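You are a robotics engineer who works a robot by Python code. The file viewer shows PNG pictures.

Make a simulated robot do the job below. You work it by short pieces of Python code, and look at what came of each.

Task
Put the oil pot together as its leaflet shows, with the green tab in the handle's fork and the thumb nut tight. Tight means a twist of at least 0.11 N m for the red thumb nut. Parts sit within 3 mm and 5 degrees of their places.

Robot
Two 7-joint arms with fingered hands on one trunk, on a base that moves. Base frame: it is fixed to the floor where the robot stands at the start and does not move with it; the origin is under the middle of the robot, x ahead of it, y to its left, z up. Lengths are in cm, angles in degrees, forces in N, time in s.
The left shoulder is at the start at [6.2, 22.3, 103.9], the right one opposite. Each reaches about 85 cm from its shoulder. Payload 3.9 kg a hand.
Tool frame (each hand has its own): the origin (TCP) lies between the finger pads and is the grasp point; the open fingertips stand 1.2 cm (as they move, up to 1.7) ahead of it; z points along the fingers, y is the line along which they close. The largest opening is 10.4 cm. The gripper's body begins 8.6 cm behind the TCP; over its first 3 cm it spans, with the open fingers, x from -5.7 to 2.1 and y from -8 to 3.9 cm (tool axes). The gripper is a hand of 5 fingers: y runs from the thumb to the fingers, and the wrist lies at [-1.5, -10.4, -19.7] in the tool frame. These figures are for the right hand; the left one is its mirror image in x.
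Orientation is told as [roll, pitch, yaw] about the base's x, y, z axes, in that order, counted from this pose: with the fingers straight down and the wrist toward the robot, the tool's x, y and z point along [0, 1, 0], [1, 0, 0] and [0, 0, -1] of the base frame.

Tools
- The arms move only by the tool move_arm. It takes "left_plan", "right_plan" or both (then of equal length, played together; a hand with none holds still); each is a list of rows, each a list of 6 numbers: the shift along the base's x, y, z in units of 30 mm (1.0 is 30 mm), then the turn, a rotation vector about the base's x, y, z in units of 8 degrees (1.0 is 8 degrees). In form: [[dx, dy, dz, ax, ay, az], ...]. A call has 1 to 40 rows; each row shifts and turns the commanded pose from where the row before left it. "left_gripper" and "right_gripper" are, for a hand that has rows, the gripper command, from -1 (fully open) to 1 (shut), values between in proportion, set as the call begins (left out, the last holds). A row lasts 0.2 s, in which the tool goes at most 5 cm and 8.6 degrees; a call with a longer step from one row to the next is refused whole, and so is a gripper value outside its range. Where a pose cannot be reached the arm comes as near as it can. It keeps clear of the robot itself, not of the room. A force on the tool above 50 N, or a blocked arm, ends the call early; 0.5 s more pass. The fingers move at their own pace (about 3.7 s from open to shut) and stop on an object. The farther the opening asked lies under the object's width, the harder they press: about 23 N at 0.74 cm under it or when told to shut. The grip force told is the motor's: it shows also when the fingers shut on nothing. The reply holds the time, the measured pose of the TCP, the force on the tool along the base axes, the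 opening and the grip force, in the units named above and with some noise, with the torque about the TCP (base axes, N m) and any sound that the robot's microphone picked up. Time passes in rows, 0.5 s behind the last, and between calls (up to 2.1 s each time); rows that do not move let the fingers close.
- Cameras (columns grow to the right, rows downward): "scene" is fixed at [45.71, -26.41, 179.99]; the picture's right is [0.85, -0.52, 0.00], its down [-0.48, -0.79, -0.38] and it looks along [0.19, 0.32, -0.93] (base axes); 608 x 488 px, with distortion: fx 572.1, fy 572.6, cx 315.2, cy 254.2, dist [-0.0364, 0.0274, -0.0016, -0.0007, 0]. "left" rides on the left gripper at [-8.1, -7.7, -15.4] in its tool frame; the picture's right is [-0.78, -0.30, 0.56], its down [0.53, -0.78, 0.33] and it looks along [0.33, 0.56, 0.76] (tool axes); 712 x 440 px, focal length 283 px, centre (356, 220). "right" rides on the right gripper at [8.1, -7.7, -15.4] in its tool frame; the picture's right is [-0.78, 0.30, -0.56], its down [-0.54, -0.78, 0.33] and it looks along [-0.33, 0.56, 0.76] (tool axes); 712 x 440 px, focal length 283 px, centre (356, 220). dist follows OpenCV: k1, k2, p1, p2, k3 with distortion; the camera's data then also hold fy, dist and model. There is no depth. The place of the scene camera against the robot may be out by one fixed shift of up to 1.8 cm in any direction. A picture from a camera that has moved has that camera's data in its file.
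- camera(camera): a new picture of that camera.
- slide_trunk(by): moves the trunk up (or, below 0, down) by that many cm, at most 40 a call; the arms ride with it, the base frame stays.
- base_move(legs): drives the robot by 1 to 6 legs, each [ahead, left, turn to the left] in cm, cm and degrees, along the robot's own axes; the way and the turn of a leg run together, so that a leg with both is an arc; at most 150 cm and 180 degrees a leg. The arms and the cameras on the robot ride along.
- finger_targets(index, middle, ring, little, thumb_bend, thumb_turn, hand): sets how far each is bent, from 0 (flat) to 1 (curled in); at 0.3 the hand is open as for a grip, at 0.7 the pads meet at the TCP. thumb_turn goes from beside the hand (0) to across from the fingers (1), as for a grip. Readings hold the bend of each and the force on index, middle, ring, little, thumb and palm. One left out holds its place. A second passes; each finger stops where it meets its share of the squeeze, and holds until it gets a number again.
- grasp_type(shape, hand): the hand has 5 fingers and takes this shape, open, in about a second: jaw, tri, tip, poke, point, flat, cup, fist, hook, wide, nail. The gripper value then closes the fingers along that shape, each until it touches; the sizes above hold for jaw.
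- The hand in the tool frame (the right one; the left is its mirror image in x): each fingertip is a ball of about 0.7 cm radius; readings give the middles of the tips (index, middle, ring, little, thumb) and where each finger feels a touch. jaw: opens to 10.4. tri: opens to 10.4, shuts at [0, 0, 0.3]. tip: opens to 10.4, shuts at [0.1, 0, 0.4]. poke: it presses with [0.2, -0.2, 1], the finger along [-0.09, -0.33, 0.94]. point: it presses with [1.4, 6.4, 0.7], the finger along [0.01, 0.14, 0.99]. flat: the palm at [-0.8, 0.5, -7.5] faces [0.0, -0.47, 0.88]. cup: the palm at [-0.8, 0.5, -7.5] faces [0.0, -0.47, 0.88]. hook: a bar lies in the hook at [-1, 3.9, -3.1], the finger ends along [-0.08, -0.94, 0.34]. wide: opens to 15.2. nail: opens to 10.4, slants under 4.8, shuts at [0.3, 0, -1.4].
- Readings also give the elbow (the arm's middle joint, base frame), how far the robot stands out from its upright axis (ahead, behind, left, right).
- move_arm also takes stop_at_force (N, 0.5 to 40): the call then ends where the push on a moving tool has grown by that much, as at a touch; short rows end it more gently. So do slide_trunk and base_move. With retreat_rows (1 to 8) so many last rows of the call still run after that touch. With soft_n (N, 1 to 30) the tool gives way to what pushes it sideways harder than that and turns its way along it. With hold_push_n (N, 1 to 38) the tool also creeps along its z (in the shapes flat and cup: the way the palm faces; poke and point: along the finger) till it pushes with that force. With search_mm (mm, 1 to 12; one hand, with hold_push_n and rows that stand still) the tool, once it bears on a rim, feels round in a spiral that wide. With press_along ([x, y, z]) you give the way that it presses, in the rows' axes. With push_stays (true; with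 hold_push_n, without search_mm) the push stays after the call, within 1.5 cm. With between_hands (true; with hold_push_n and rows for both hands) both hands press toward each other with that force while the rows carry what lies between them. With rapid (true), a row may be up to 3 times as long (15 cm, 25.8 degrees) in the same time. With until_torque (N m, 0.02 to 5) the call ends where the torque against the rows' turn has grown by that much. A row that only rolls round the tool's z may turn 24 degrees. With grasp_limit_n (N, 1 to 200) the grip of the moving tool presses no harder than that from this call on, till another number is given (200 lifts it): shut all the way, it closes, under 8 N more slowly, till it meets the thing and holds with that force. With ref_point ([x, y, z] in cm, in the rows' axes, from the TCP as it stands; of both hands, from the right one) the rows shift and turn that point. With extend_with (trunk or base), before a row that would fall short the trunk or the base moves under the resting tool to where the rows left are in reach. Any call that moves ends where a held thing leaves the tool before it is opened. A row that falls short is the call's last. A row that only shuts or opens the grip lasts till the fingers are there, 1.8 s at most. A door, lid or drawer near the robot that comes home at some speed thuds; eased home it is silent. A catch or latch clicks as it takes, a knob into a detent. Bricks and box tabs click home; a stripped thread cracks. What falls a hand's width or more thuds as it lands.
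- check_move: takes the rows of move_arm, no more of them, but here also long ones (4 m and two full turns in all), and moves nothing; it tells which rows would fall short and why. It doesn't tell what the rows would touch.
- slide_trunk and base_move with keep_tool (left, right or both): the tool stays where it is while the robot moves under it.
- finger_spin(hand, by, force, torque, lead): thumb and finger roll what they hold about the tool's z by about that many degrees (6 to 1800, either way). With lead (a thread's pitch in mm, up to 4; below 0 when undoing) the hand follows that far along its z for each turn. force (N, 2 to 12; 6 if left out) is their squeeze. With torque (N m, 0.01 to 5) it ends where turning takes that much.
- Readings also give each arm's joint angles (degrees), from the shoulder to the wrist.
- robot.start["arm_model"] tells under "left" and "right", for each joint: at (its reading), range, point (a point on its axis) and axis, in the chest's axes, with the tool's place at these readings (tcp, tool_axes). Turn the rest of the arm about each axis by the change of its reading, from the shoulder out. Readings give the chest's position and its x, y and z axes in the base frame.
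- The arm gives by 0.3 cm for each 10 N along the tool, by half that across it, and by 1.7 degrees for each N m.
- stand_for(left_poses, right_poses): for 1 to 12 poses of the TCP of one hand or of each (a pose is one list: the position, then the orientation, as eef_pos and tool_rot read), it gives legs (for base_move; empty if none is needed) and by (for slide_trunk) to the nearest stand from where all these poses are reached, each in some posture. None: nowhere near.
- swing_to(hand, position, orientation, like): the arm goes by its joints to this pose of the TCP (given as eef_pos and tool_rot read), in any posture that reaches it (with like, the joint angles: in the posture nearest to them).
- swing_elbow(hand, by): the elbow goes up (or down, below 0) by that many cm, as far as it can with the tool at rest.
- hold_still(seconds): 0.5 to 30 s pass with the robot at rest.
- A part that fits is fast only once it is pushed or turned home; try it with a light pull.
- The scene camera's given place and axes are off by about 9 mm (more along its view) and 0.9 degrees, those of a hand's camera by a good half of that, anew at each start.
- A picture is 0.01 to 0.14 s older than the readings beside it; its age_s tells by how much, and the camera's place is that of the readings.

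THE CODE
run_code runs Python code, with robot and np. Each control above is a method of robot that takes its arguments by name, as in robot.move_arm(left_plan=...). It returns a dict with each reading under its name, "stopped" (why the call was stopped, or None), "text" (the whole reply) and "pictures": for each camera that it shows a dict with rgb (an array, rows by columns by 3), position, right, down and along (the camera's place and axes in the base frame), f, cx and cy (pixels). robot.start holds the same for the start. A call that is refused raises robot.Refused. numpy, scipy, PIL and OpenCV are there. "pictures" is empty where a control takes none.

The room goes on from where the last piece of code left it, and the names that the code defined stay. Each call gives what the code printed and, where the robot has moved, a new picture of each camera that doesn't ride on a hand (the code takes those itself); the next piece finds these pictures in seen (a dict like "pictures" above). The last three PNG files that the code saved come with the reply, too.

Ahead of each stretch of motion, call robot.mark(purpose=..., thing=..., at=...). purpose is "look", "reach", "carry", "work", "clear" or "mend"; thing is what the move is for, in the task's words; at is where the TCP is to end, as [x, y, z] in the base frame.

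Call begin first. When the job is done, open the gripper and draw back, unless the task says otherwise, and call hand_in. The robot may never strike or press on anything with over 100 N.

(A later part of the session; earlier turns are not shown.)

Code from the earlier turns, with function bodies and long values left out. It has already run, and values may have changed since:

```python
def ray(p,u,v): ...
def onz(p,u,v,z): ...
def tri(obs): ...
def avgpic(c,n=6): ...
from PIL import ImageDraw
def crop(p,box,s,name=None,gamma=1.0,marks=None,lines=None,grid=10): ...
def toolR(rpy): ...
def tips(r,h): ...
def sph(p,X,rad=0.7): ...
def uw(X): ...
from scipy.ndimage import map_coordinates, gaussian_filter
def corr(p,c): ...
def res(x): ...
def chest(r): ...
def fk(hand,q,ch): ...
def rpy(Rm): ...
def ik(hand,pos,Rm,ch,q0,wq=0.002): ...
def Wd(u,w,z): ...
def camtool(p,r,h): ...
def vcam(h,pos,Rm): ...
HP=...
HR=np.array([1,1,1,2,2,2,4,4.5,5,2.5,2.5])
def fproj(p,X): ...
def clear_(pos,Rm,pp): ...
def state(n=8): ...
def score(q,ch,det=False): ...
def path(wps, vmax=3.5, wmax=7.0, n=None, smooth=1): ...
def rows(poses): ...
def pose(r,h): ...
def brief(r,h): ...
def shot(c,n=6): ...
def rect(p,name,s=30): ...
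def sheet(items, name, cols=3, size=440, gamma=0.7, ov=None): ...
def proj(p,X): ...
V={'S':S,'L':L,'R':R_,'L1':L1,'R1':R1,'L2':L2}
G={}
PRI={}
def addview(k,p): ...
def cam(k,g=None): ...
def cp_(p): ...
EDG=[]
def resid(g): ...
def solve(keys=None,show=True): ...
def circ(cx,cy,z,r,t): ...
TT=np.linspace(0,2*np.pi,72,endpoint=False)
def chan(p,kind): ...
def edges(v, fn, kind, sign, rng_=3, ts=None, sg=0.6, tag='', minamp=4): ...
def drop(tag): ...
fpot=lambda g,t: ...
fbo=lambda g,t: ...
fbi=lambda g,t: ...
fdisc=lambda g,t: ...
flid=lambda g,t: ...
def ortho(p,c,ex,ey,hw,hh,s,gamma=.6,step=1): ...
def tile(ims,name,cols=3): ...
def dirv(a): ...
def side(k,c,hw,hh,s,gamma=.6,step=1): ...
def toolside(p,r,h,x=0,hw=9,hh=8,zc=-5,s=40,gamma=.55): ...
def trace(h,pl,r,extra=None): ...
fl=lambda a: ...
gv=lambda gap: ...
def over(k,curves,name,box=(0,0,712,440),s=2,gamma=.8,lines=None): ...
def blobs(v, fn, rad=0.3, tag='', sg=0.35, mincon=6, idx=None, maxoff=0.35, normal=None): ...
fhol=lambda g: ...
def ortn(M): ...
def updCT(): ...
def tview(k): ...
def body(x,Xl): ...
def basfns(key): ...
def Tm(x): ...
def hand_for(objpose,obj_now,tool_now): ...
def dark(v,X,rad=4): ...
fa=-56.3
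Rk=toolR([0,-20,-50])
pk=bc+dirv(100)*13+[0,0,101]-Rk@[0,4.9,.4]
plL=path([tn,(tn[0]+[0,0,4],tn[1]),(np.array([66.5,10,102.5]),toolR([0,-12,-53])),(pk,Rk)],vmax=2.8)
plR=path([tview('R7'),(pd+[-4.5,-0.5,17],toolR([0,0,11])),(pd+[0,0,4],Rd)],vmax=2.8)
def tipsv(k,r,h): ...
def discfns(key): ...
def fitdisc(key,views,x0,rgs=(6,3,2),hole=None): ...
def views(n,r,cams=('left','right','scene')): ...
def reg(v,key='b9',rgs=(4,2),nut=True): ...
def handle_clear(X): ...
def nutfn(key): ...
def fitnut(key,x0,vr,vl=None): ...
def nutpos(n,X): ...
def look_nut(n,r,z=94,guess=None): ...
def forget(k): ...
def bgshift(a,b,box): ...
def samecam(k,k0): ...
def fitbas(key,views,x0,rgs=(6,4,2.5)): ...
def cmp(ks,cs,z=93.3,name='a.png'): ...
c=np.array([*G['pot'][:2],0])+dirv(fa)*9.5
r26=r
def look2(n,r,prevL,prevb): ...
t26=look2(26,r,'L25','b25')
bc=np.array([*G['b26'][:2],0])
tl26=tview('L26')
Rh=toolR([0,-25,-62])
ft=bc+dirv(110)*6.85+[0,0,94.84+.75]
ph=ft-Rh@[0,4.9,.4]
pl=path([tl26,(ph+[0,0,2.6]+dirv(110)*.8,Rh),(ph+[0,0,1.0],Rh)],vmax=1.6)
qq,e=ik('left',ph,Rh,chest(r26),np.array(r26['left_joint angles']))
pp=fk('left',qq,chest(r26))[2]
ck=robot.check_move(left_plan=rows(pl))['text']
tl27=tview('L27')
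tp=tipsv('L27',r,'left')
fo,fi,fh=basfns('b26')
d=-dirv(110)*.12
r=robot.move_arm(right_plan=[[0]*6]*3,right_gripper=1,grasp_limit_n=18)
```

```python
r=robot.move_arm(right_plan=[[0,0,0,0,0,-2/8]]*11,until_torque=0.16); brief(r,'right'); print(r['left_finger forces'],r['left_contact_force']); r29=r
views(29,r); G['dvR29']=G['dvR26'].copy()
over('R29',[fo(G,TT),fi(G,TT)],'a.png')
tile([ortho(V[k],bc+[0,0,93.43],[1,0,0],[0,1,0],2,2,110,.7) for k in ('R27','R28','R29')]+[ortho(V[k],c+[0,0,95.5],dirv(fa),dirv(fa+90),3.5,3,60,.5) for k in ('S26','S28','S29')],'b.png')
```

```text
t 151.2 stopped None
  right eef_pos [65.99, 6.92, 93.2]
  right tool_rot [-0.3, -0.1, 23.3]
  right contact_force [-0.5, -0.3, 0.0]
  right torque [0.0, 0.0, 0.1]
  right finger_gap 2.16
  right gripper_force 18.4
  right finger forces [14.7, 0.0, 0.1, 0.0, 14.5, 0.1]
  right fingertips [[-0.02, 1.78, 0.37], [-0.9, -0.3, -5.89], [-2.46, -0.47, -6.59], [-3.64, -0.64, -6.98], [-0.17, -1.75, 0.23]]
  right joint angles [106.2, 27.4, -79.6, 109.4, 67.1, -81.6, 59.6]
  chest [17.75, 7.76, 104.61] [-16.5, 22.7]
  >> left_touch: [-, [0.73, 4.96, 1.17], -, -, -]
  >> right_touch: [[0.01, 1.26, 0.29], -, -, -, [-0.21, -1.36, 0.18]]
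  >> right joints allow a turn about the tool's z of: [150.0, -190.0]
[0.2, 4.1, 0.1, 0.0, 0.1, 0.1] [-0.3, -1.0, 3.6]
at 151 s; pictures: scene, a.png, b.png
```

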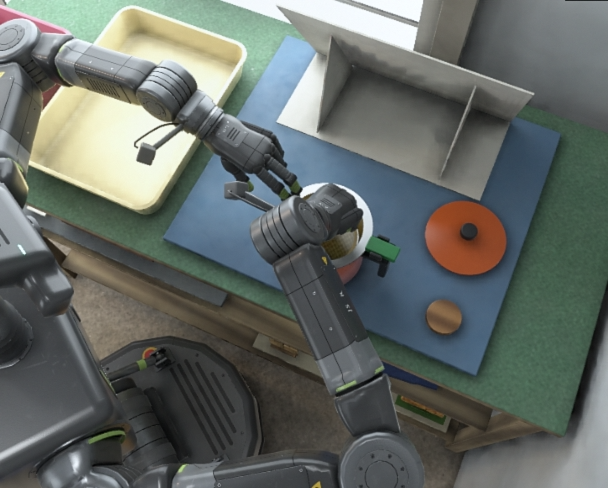

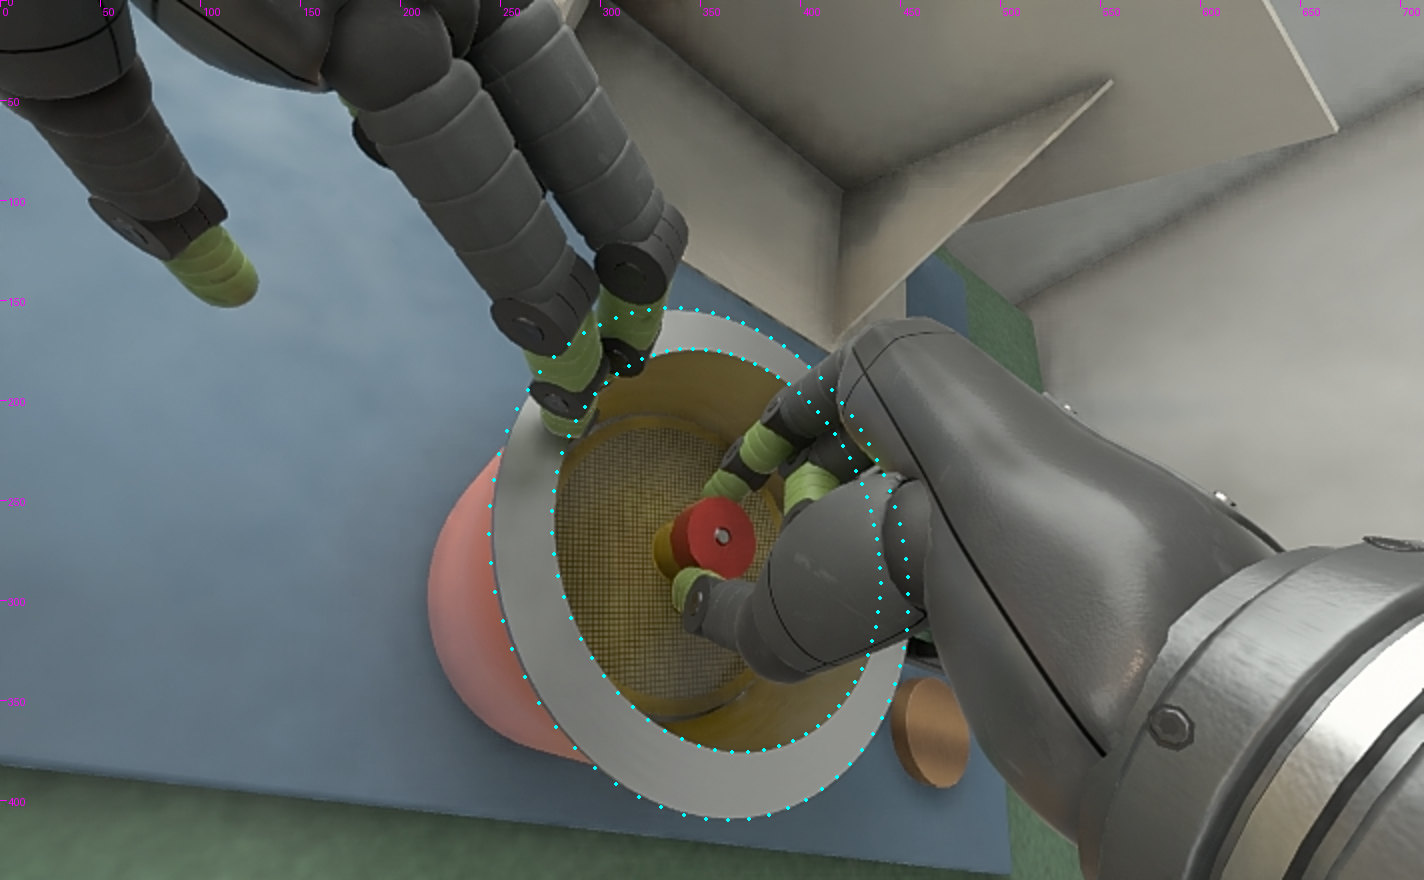

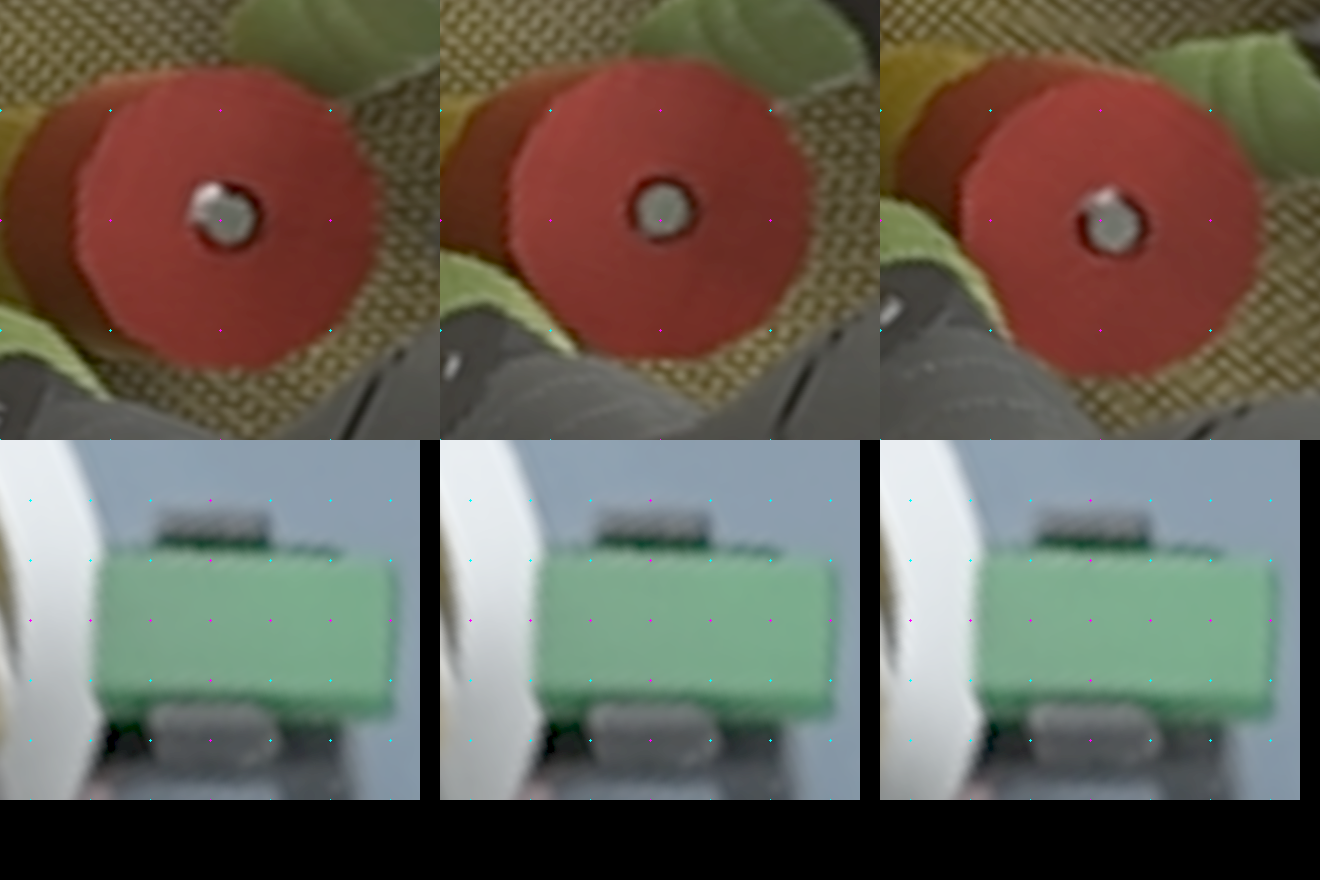

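```python
r=robot.move_arm(right_plan=[[0,0,0,0,0,-2/8]]*9,until_torque=0.07); brief(r,'right'); print(r['left_finger forces'],r['left_contact_force']); r30=r
views(30,r); G['dvR30']=G['dvR26'].copy()
def nutang(k,z=93.43):
    q=cam(k); im=gaussian_filter(chan(V[k],'red'),.5); t=np.radians(np.arange(0,360,2.)); s=np.arange(1.0,1.75,.01); cc=bc[:2].copy()
    az=np.arctan2(*(cc-q['position'][:2])[::-1]); t=t[np.cos(t-az)>-.2]
    for it in range(3):
        rr=[]
        for a in t:
            w=proj(q,circ(cc[0],cc[1],z,s,a+0*s)); I=map_coordinates(im,[w[:,1],w[:,0]],order=3); g=-np.gradient(I); g=np.maximum(g-.5*g.max(),0); rr.append(g@s/g.sum())
        A=np.stack([1+0*t,np.cos(t),np.sin(t),np.cos(12*t),np.sin(12*t)],1); co=np.linalg.lstsq(A,np.array(rr),rcond=None)[0]; cc+=co[1:3]
    return k,round(np.degrees(np.arctan2(co[4],co[3]))/12%30,1),round(np.hypot(co[3],co[4]),3),round(co[0],2)
for k in ('R26','R27','R28','R29','R30'): print(nutang(k))
over('R30',[fo(G,TT),fi(G,TT)],'a.png')
tile([ortho(V[k],bc+[0,0,93.43],[1,0,0],[0,1,0],2,2,110,.7) for k in ('R28','R29','R30')]+[ortho(V[k],c+[0,0,95.5],dirv(fa),dirv(fa+90),3.5,3,60,.5) for k in ('S28','S29','S30')],'b.png')
```

```text
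t 154.1 stopped stopped in row 8 (right hand): the torque grew by the amount asked; the commanded pose is now the measured one
  right eef_pos [65.99, 7.05, 93.19]
  right tool_rot [-0.2, 0.0, 10.0]
  right contact_force [-0.5, 0.1, 0.2]
  right torque [0.01, -0.01, 0.16]
  right finger_gap 2.16
  right gripper_force 18.5
  right finger forces [16.0, 0.0, 0.0, 0.0, 16.3, 0.0]
  right fingertips [[-0.02, 1.78, 0.37], [-0.9, -0.3, -5.89], [-2.46, -0.47, -6.59], [-3.64, -0.64, -6.98], [-0.03, -1.79, 0.22]]
  right joint angles [108.0, 24.2, -81.5, 109.1, 64.4, -89.0, 74.0]
  chest [17.74, 7.77, 104.65] [-16.5, 22.6]
  >> left_touch: [-, [0.82, 4.83, 1.21], -, -, -]
  >> right_touch: [[-0.03, 1.33, 0.35], -, -, -, [0.04, -1.32, 0.2]]
  >> right joints allow a turn about the tool's z of: [140.0, -200.0]
  >> stopped in row 8 (right hand): the torque grew by the amount asked; the commanded pose is now the measured one
[0.0, 2.3, 0.1, 0.0, 0.0, 0.0] [1.2, 0.5, 2.7]
('R26', np.float64(13.7), np.float64(0.016), np.float64(1.39))
('R27', np.float64(14.0), np.float64(0.016), np.float64(1.39))
('R28', np.float64(14.5), np.float64(0.013), np.float64(1.38))
('R29', np.float64(13.5), np.float64(0.015), np.float64(1.38))
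('R30', np.float64(3.9), np.float64(0.016), np.float64(1.37))
at 154 s; pictures: scene, a.png, b.png
```

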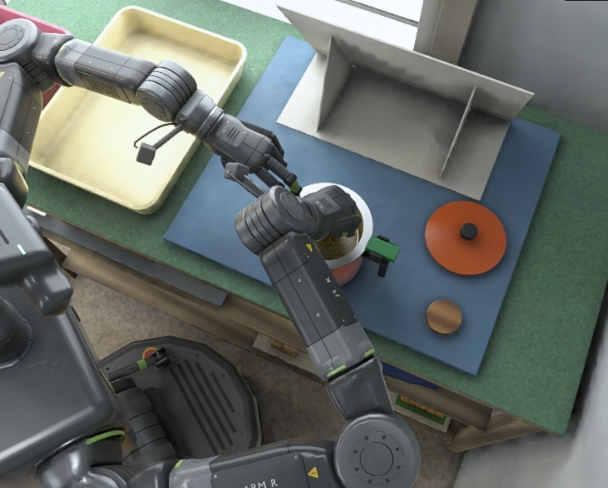

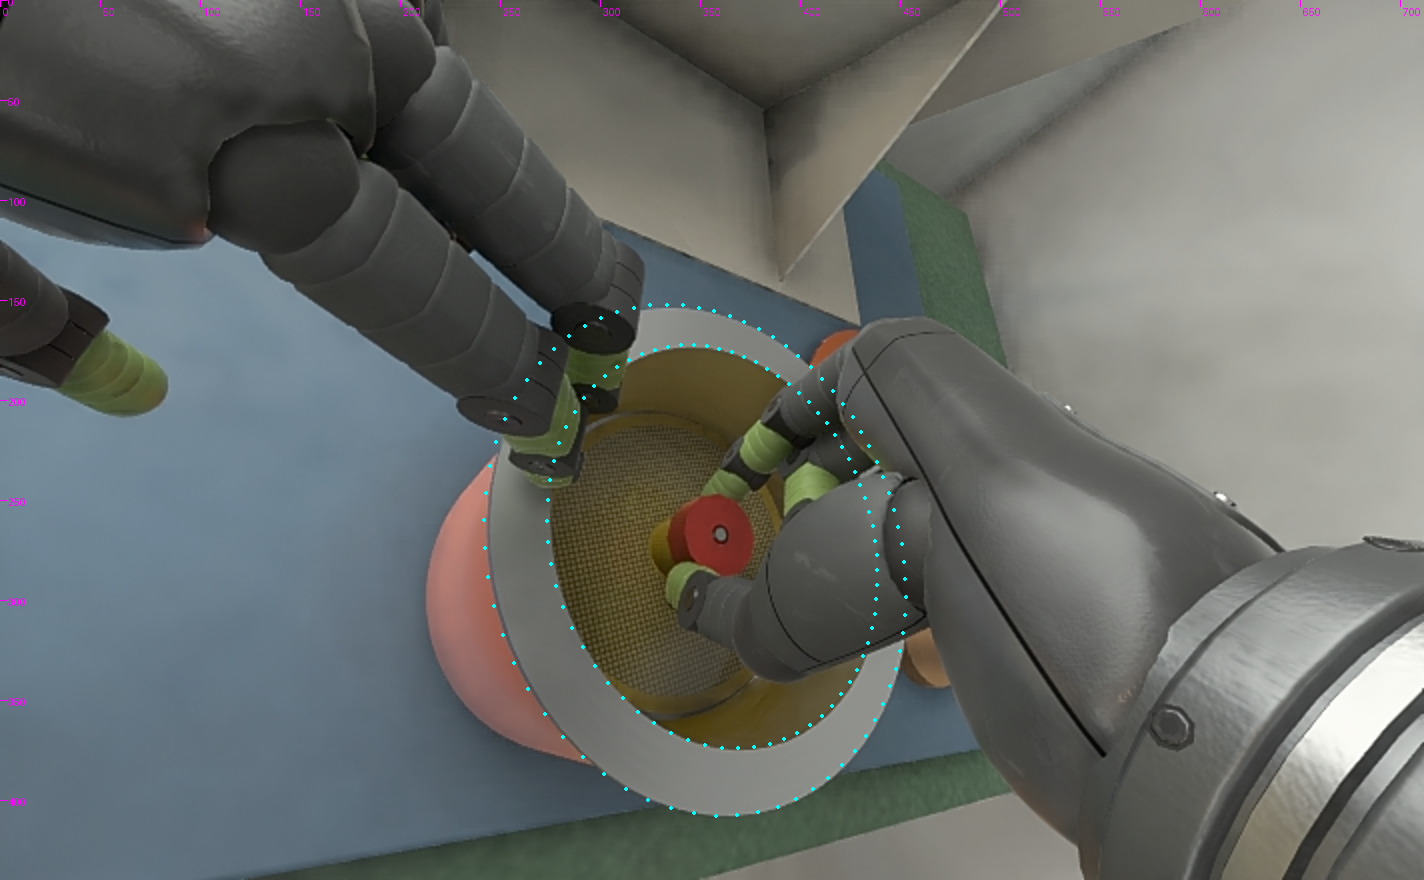

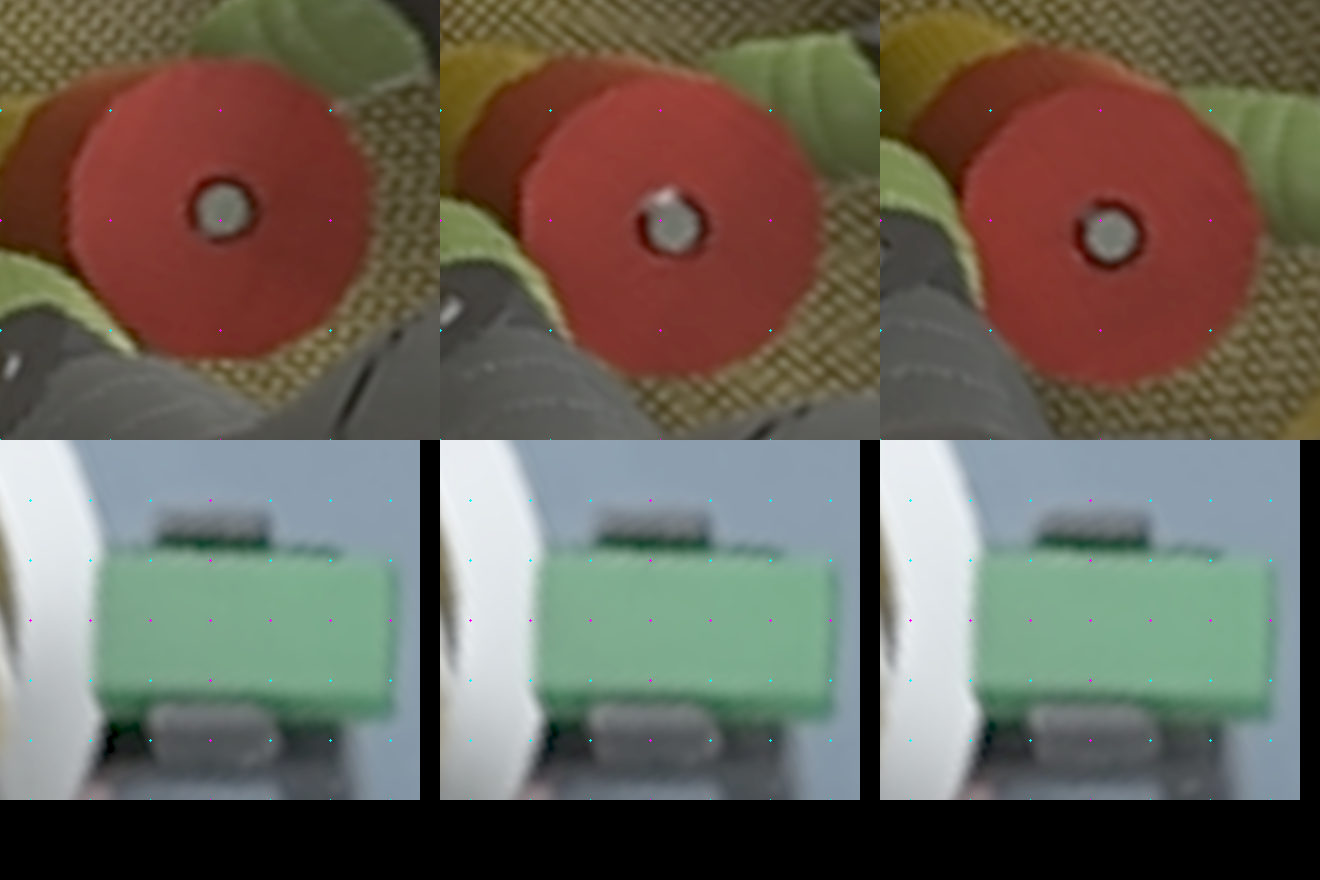

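```python
for i in range(4):
    r=robot.hold_still(seconds=0.5); print(r['right_torque'],r['right_finger forces'],r['right_contact_force'],r['left_contact_force'],[l for l in r['text'].split('\n') if 'sound' in l])
r31=r
views(31,r); G['dvR31']=G['dvR26'].copy(); G['dvL31']=G['dvL27'].copy()
cv=fitbas('b31',['S31'],G['b26'])
crop(V['L31'],(300,110,500,320),5,'a.png',.7)
```

```text
[0.0, -0.02, 0.16] [16.0, 0.0, 0.1, 0.1, 16.4, 0.0] [-0.5, -0.6, 0.1] [-0.2, -0.2, 2.6] []
[0.04, -0.01, 0.17] [16.0, 0.1, 0.1, 0.1, 16.5, 0.0] [-0.3, 0.4, -0.2] [0.5, -0.6, 1.2] []
[0.04, 0.01, 0.19] [16.0, 0.0, 0.0, 0.0, 16.4, 0.0] [-0.6, 0.2, 0.6] [-1.6, 0.5, 1.2] []
[0.03, -0.03, 0.21] [16.0, 0.0, 0.1, 0.0, 16.5, 0.1] [-1.2, -0.4, 0.5] [-0.3, -0.2, 0.0] []
b31 [ 65.59   6.35  96.43  -0.25  -2.54 -56.32] [(37, 40)] off pot [-0.37 -0.53]
at 156 s; pictures: scene, a.png
```

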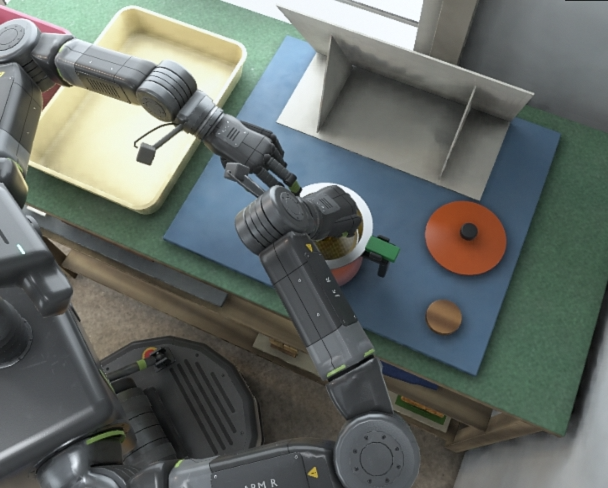

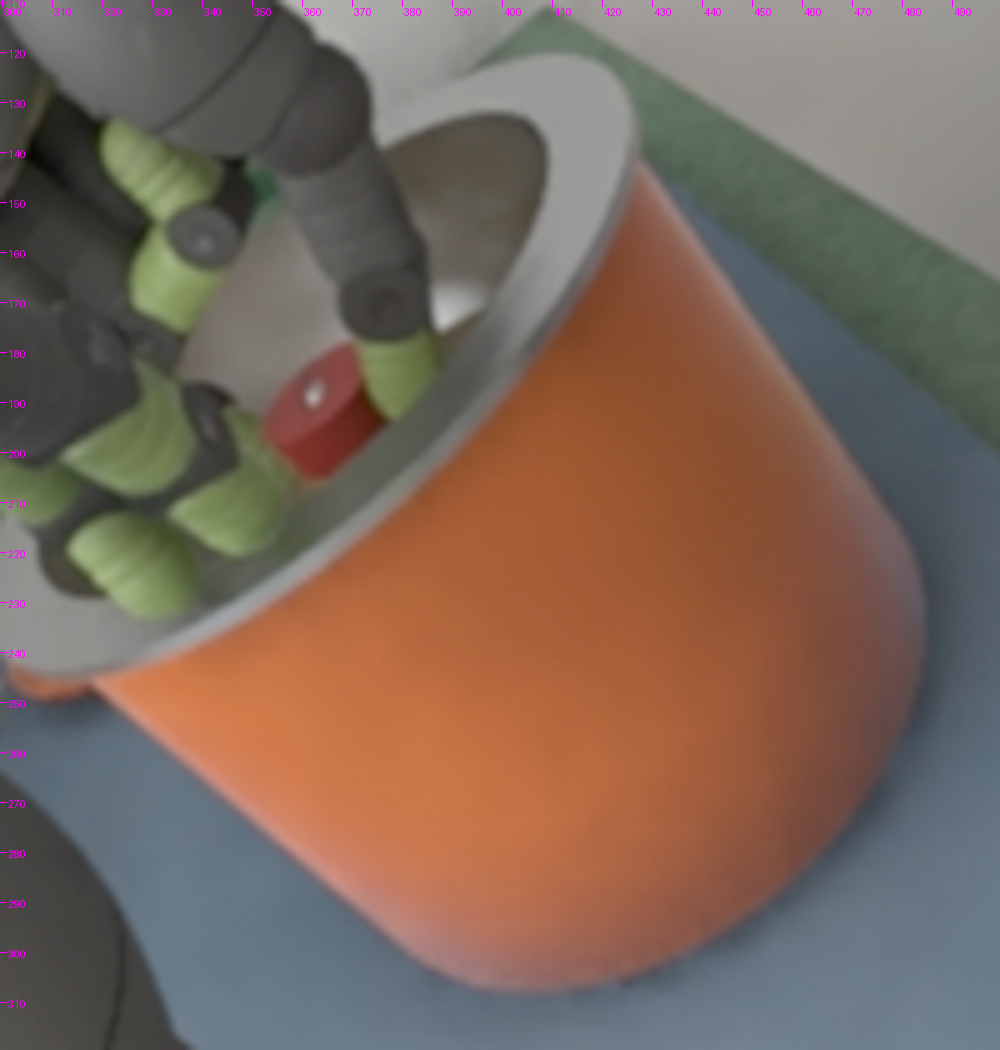

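```python
def fitflat(key,views,x0,rgs=(3,2)):
    G[key]=np.array(x0,float); fo,fi,fh=basfns(key); PRI[key]=(np.array([*x0[:2],94.84,0,0,x0[5]]),np.array([3,3,.005,.005,.005,.01]))
    for rg in rgs:
        drop(key); n=[(edges(v,fo,'R',-1,rg,tag=key,minamp=12),edges(v,fi,'B',1,rg,tag=key,minamp=12)) for v in views]; solve([key],show=False)
    print(key,G[key],n,'off pot',G[key][:2]-G['pot'][:2]); return np.linalg.norm(G[key][:2]-G['pot'][:2])
off=fitflat('b31',['S31'],np.array([*G['b26'][:2],94.84,0,0,fa]))
assert off<0.2
reg('R31','b31',rgs=(6,4,2),nut=False); reg('L31','b31',rgs=(4,2)); tr_=tview('R31'); tl_=tview('L31')
upR=np.array([tr_[0][0]+.3,tr_[0][1]-.3,99.8])
robot.mark(purpose='clear',thing='red thumb nut',at=fl(upR))
plR=path([tr_,(upR,toolR([0,0,10]))],vmax=2,n=7); plL=path([tl_,(tl_[0]+[0,.3,2],tl_[1]),(pk,Rk)],vmax=2,n=8)
r=robot.move_arm(right_plan=[[0]*6]*5+rows(plR)+[[0]*6]*2,left_plan=[[0]*6]*6+rows(plL),right_gripper=gv(4.4)); brief(r,'right'); brief(r,'left'); r32=r
views(32,r); G['dvR32']=G['dvR31'].copy(); G['dvL32']=G['dvL24'].copy()
fitflat('b32',['S32'],G['b31']); reg('R32','b32',rgs=(6,4,2),nut=False); reg('L32','b32',rgs=(4,2))
fo,fi,fh=basfns('b32'); bc=np.array([*G['b32'][:2],0]); print(nutang('R31'),nutang('R32'))
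over('R32',[fo(G,TT),fi(G,TT),circ(*bc[:2],90.66,5.47,TT)],'a.png',box=(180,170,480,420),s=4); over('L32',[fo(G,TT),fi(G,TT),circ(*bc[:2],90.66,5.47,TT)],'b.png',box=(340,80,540,280),s=5)
```

```text
b31 [ 66.15   6.94  94.84   0.    -0.   -56.3 ] [(38, 34)] off pot [0.2  0.06]
Traceback (most recent call last):
  File "code53", line 8, in <module>
    assert off<0.2
           ^^^^^^^
AssertionError
at 156 s; pictures: none, as the robot has not moved
```

```python
for k in ('S9','S25','S26','S28','S29','S30','S31'):
    fitflat('tmpb',[k],np.array([*G['b25' if k=='S25' else 'b26'][:2],94.84,0,0,fa]))
drop('tmpb'); del G['tmpb'],PRI['tmpb']
print('b9',G['b9'][:2],'b25',G['b25'][:2],'b26',G['b26'][:2],'pot',G['pot'])
print('pot base shift',bgshift('S9','S31',(335,268,366,292)),'handle',bgshift('S','S31',(374,264,392,281)))
tile([ortho(V[k],np.array([*G['pot'][:2],94.84 if k!='S' else 94.47]),[1,0,0],[0,1,0],9,9,26,.8) for k in ('S','S9','S31')],'a.png')
```

```text
tmpb [ 65.96   6.73  94.84   0.    -0.   -56.3 ] [(72, 72)] off pot [ 0.   -0.16]
tmpb [ 65.71   6.96  94.84  -0.    -0.   -56.3 ] [(40, 34)] off pot [-0.24  0.07]
tmpb [ 66.16   6.92  94.84   0.    -0.   -56.3 ] [(44, 34)] off pot [0.2  0.03]
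tmpb [ 66.14   6.91  94.84   0.    -0.   -56.3 ] [(33, 30)] off pot [0.18 0.03]
tmpb [ 66.14   6.91  94.84   0.    -0.   -56.3 ] [(46, 39)] off pot [0.18 0.02]
tmpb [ 66.16   6.95  94.84   0.    -0.   -56.3 ] [(38, 36)] off pot [0.2  0.06]
tmpb [ 66.15   6.94  94.84   0.    -0.   -56.3 ] [(38, 34)] off pot [0.2  0.06]
b9 [65.96  6.73] b25 [65.63  6.83] b26 [66.06  6.84] pot [65.96  6.89 94.47  6.74]
pot base shift [ 1.1  -0.76] handle [-0.32 -0.04]
at 156 s; pictures: a.png
```

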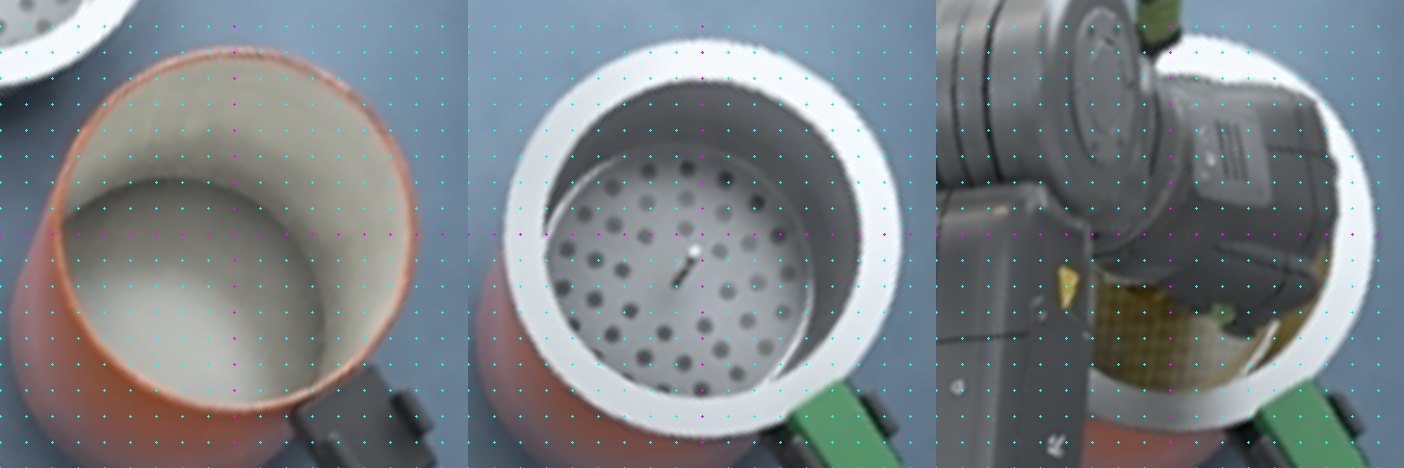

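```python
pc=np.array([*G['pot'][:2],0])
def ring_im(k,z,rs=(6.74,7.05)):
    im=ortho(V[k],pc+[0,0,z],[1,0,0],[0,1,0],8,8,44,.7,step=7); d=ImageDraw.Draw(im)
    for r_ in rs:
        for t in TT: x,y=(8+r_*np.cos(t))*44,(8-r_*np.sin(t))*44; d.ellipse([x-1,y-1,x+1,y+1],fill='blue')
    return im
tile([ring_im(k,94.5) for k in ('S','R1','L','R')],'a.png',2)
for v,fn,uv,nn,sg,tag in EDG:
    X=fn(G)
    if tag=='init' and abs(np.linalg.norm(X[0,:2]-pc[:2])-G['pot'][3])<1e-6:
        Y=np.array([onz(cam(v),a,b,G['pot'][2]) for a,b in uv])-pc; an=np.degrees(np.arctan2(Y[:,1],Y[:,0]))%360; rr=np.hypot(Y[:,0],Y[:,1])
        print(v,np.array([np.median(rr[abs((an-a+180)%360-180)<12]) if (abs((an-a+180)%360-180)<12).any() else 0 for a in range(0,360,24)]))
```

```text
S [6.68 6.7  6.7  6.69 6.67 6.67 6.68 7.08 6.82 6.72 6.69 6.75 6.81 6.8
 6.73]
L [6.75 6.72 6.73 6.73 6.66 6.52 0.   6.8  6.77 6.75 6.65 6.7  6.81 6.75
 6.7 ]
R [6.8  6.81 6.74 6.78 6.79 6.76 6.7  6.96 6.92 6.87 6.78 6.73 6.71 6.82
 6.77]
L1 [6.71 6.75 6.77 6.73 6.69 6.68 6.61 0.   0.   0.   0.   0.   0.   6.68
 6.69]
R1 [6.71 6.73 6.78 6.77 6.79 6.78 6.76 6.55 6.74 6.76 6.78 6.76 6.8  6.79
 6.72]
L3 [0.   6.75 6.76 6.76 6.78 6.77 0.   0.   0.   0.   0.   0.   0.   0.
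 0.  ]
at 156 s; pictures: a.png
```

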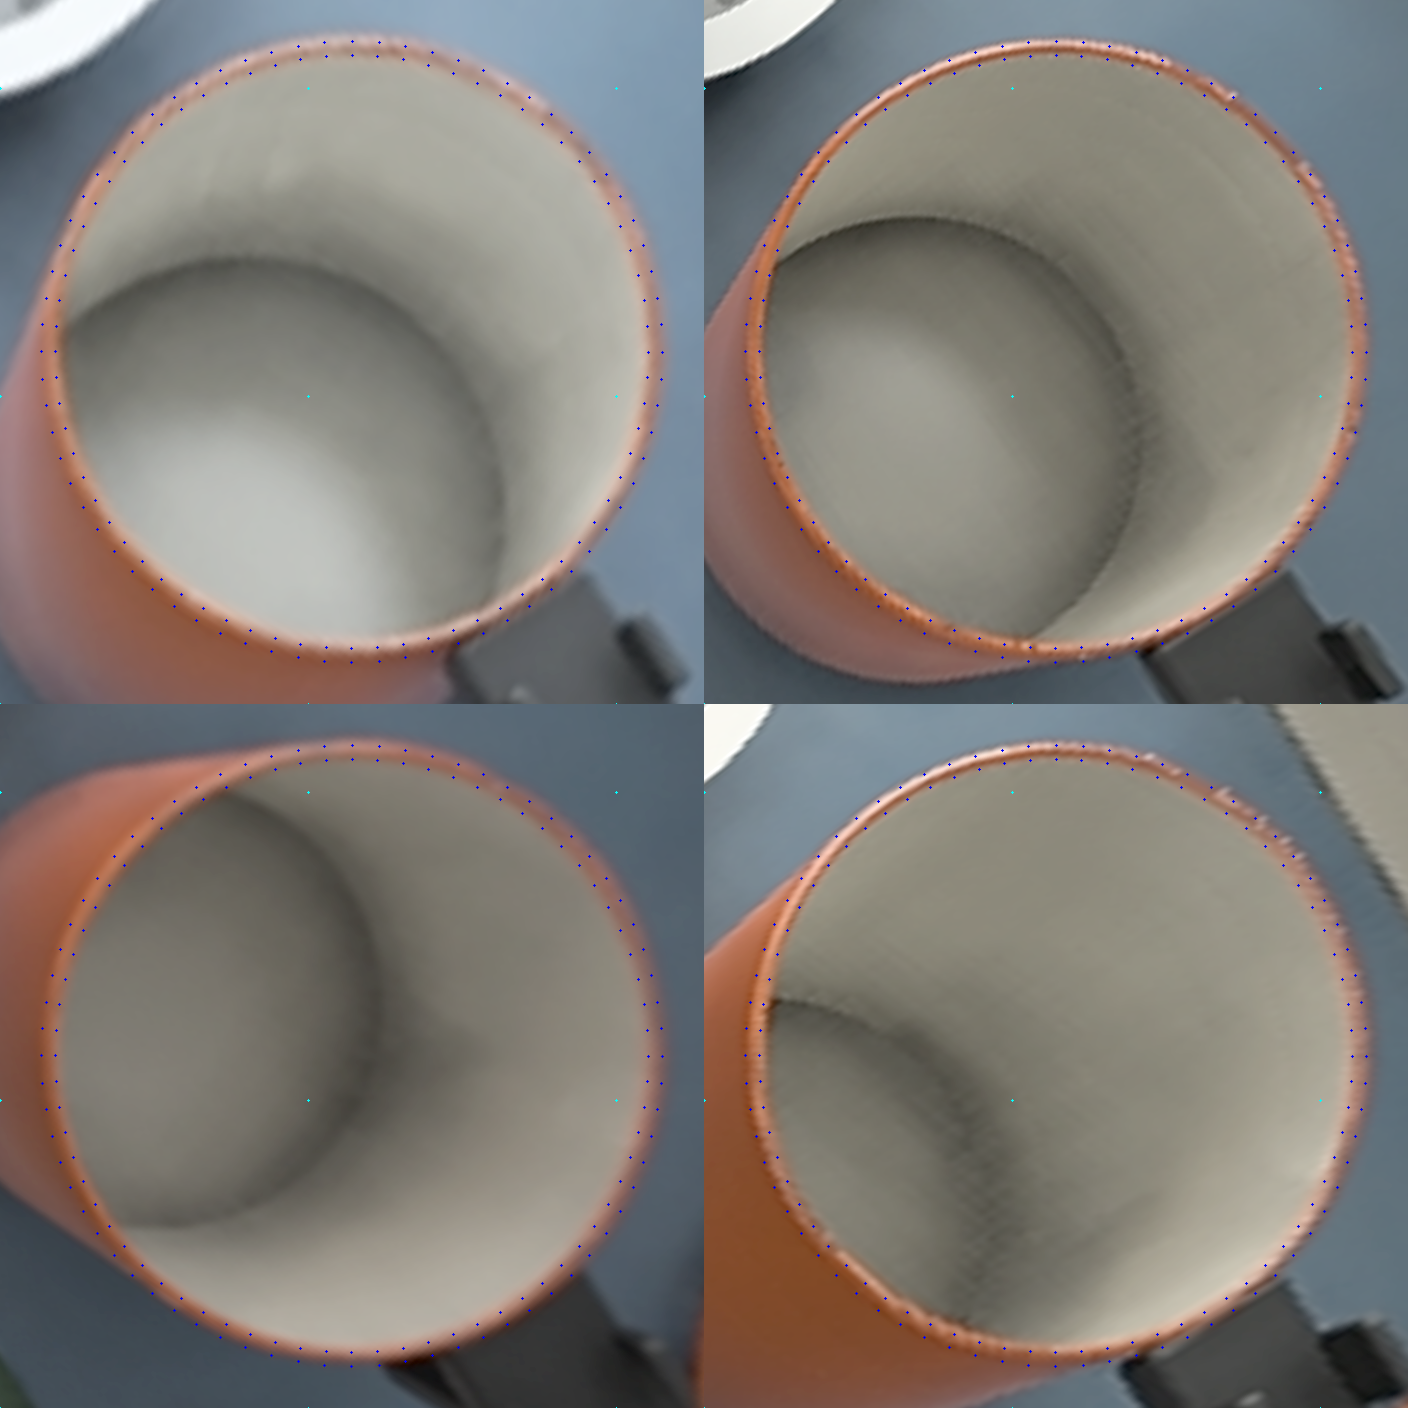

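```python
G['pot'][:2]=[66.0,6.93]
G['b31'][:2]=[66.1,6.89]
reg('R31','b31',rgs=(6,4,2),nut=False); reg('L31','b31',rgs=(4,2)); tr_=tview('R31'); tl_=tview('L31')
upR=np.array([tr_[0][0]+.3,tr_[0][1]-.3,99.8])
robot.mark(purpose='clear',thing='red thumb nut',at=fl(upR))
plR=path([tr_,(upR,toolR([0,0,10]))],vmax=2,n=7); plL=path([tl_,(tl_[0]+[0,.3,2],tl_[1]),(pk,Rk)],vmax=2,n=8)
r=robot.move_arm(right_plan=[[0]*6]*5+rows(plR)+[[0]*6]*2,left_plan=[[0]*6]*6+rows(plL),right_gripper=gv(4.4)); brief(r,'right'); brief(r,'left'); r32=r
views(32,r); G['dvR32']=G['dvR31'].copy(); G['dvL32']=G['dvL24'].copy()
fitflat('b32',['S32'],G['b31']); reg('R32','b32',rgs=(6,4,2),nut=False); reg('L32','b32',rgs=(4,2))
fo,fi,fh=basfns('b32'); bc=np.array([*G['b32'][:2],0]); print(nutang('R31'),nutang('R32'))
over('R32',[fo(G,TT),fi(G,TT),circ(*bc[:2],90.66,5.47,TT)],'a.png',box=(180,170,480,420),s=4); over('L32',[fo(G,TT),fi(G,TT),circ(*bc[:2],90.66,5.47,TT)],'b.png',box=(340,80,540,280),s=5)
```

```text
R31 [-0.2   0.04  0.02 -0.03 -0.03 -0.  ] (43, 47, 0)
L31 [ 0.05 -0.03 -0.16  0.08  0.01  0.01] (33, 34, 0)
t 160.4 stopped None
  right eef_pos [66.28, 6.51, 99.85]
  right tool_rot [-0.3, 0.1, 9.7]
  right contact_force [0.5, 0.1, -0.2]
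  right torque [-0.03, 0.01, -0.04]
  right finger_gap 4.44
  right gripper_force 0.1
  right finger forces [0.0, 0.0, 0.0, 0.0, 0.0, 0.1]
  right fingertips [[-0.07, 2.88, 0.41], [-0.89, -0.4, -4.69], [-2.47, -0.71, -5.45], [-3.56, -0.76, -6.23], [-0.01, -3.02, 0.31]]
  right joint angles [113.5, 23.0, -76.2, 103.9, 71.0, -93.5, 69.2]
  chest [17.71, 7.81, 104.65] [-16.5, 22.6]
  >> left joints allow a turn about the tool's z of: [190.0, -150.0]
  >> right joints allow a turn about the tool's z of: [110.0, -150.0]
t 160.4 stopped None
  left eef_pos [60.91, 23.3, 99.59]
  left tool_rot [0.1, -19.9, -50.1]
  left contact_force [-0.4, 0.6, 0.0]
  left torque [0.02, -0.02, 0.02]
  left finger_gap 8.35
  left gripper_force 0.0
  left finger forces [0.0, 0.0, 0.1, 0.0, 0.0, 0.0]
  left fingertips [[-0.74, 4.85, 0.4], [0.88, 4.85, 0.34], [2.51, -0.67, -5.5], [3.6, -0.81, -6.19], [-0.01, -4.97, 0.32]]
  left joint angles [98.6, 69.1, -64.9, 125.6, 94.6, -53.0, 9.8]
  chest [17.71, 7.81, 104.65] [-16.5, 22.6]
  >> left joints allow a turn about the tool's z of: [190.0, -150.0]
  >> right joints allow a turn about the tool's z of: [110.0, -150.0]
b32 [ 66.15   6.96  94.84   0.    -0.   -56.3 ] [(29, 24)] off pot [0.15 0.03]
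R32 [-0.21  0.02 -0.02 -0.02 -0.06  0.01] (51, 61, 0)
L32 [-0.11  0.03 -0.04 -0.   -0.12 -0.01] (47, 64, 0)
('R31', np.float64(4.1), np.float64(0.017), np.float64(1.38)) ('R32', np.float64(5.3), np.float64(0.011), np.float64(1.39))
at 160 s; pictures: scene, a.png, b.png
```

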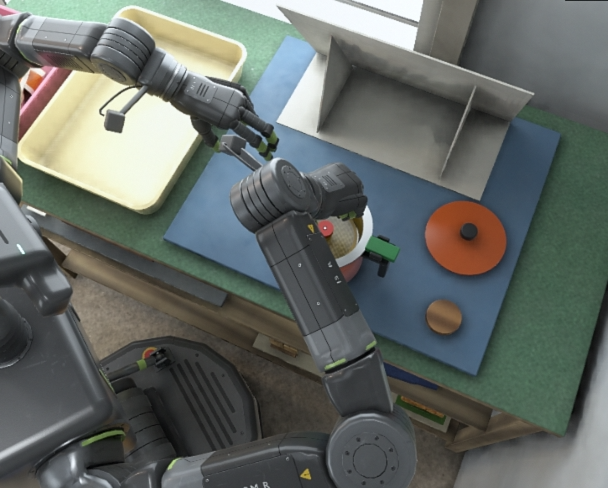

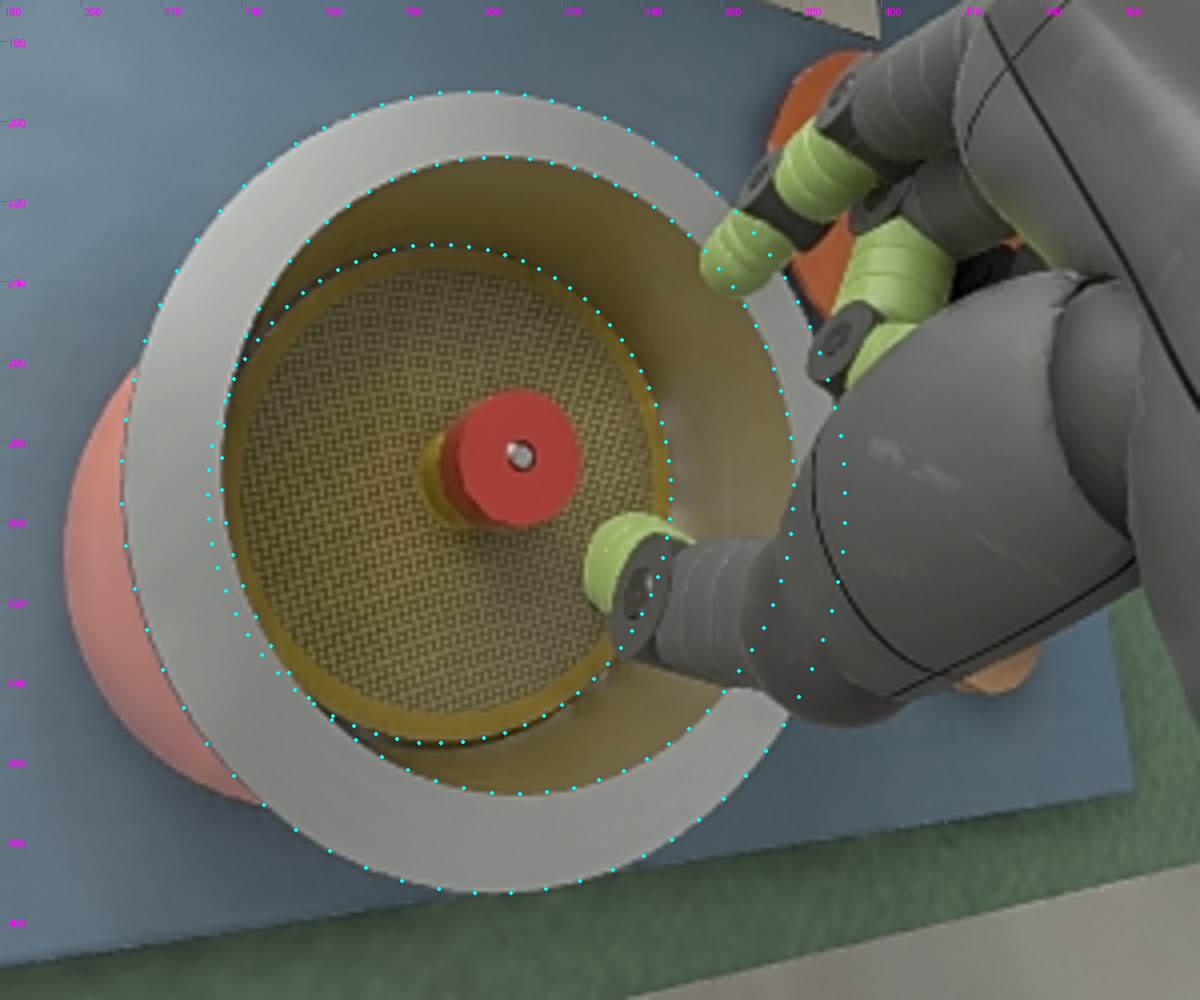

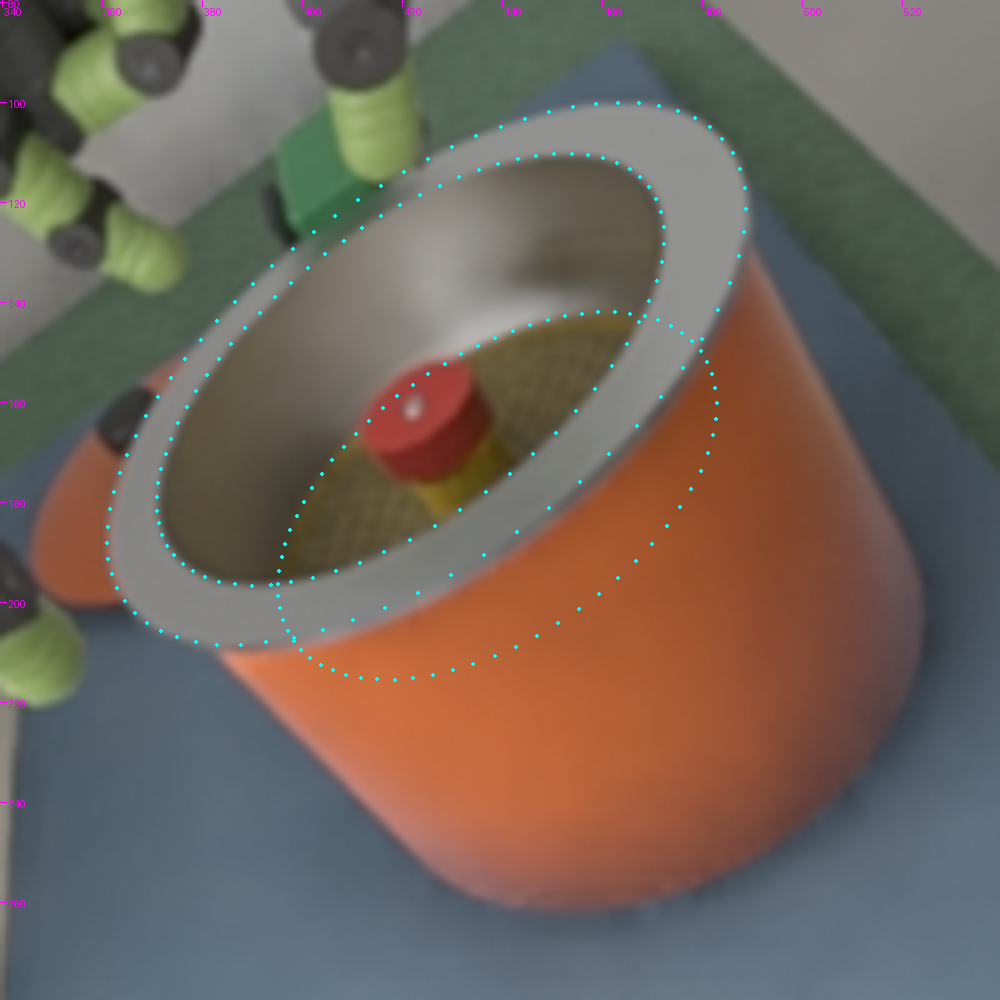

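```python
knob=G['Pknob'].copy(); Rl=toolR([0,0,10]); pl_=np.array([*knob[:2],86.4])-0.15*Rl[:,1]
robot.mark(purpose='reach',thing='lid',at=fl(pl_))
r=robot.grasp_type(shape='tri',hand='right')
t32=tview('R32')
pl=path([t32,(np.array([80,-0.3,99.3]),Rl),(np.array([87.5,-3.8,94.5]),Rl),(pl_+[0,0,3.2],Rl)],vmax=2.6)
print([round(min(handle_clear(p_+R__@np.array(x)) for x in ([0,5,1.3],[0,-5,1.2],[0,-3.3,1.2])),1) for p_,R__ in pl])
ck=robot.check_move(right_plan=rows(pl+[(pl_,Rl)]))['text']; assert 'every row is in reach' in ck
r=robot.move_arm(right_plan=rows(pl),right_gripper=gv(4.4)); brief(r,'right'); r33=r
views(33,r); G['dvR33']=G['dvR9'].copy(); G['dvL33']=G['dvL32'].copy()
for rg in (6,3): drop('l33'); edges('R33',flid,'red',-1,rg,tag='l33',sg=1,minamp=12); solve(['dvR33'],show=False)
t33=tview('R33'); print(G['dvR33'],t33[0],rpy(t33[1]))
fitflat('b33',['S33'],G['b32']); print('handle shift px',bgshift('S','S33',(374,264,392,281)))
over('R33',[flid(G,TT),circ(*knob,1.45,TT[::3])],'a.png',lines=[sph(cam('R33'),X,.6) for X in tipsv('R33',r,'right')])
```

```text
[np.float64(3.6), np.float64(3.6), np.float64(3.6), np.float64(3.6), np.float64(3.0), np.float64(2.8), np.float64(2.7), np.float64(2.6), np.float64(3.0), np.float64(4.3), np.float64(6.1), np.float64(8.0), np.float64(9.3), np.float64(10.4), np.float64(10.9), np.float64(10.9)]
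t 165.2 stopped None
  right eef_pos [88.82, -4.27, 89.66]
  right tool_rot [0.1, -0.2, 9.7]
  right contact_force [0.5, 0.3, -0.4]
  right torque [0.0, 0.0, -0.03]
  right finger_gap 4.43
  right gripper_force 0.1
  right finger forces [0.0, 0.0, 0.1, 0.0, 0.1, 0.0]
  right fingertips [[0.96, 2.88, 0.34], [-0.84, 2.87, 0.44], [-2.47, -0.71, -5.45], [-3.56, -0.76, -6.23], [0.04, -3.02, 0.29]]
  right joint angles [101.7, 19.7, -80.3, 55.8, 68.1, -65.7, 28.9]
  chest [17.78, 7.78, 104.66] [-16.5, 22.6]
  >> right joints allow a turn about the tool's z of: [60.0, -40.0]
[-0.15 -0.01 -0.03  0.01 -0.05  0.01] [88.75 -4.25 89.67] [ 0.14 -0.12  9.69]
b33 [ 66.14   6.93  94.84  -0.    -0.   -56.3 ] [(72, 72)] off pot [ 0.14 -0.  ]
handle shift px [-0.23  0.  ]
at 165 s; pictures: scene, a.png
```

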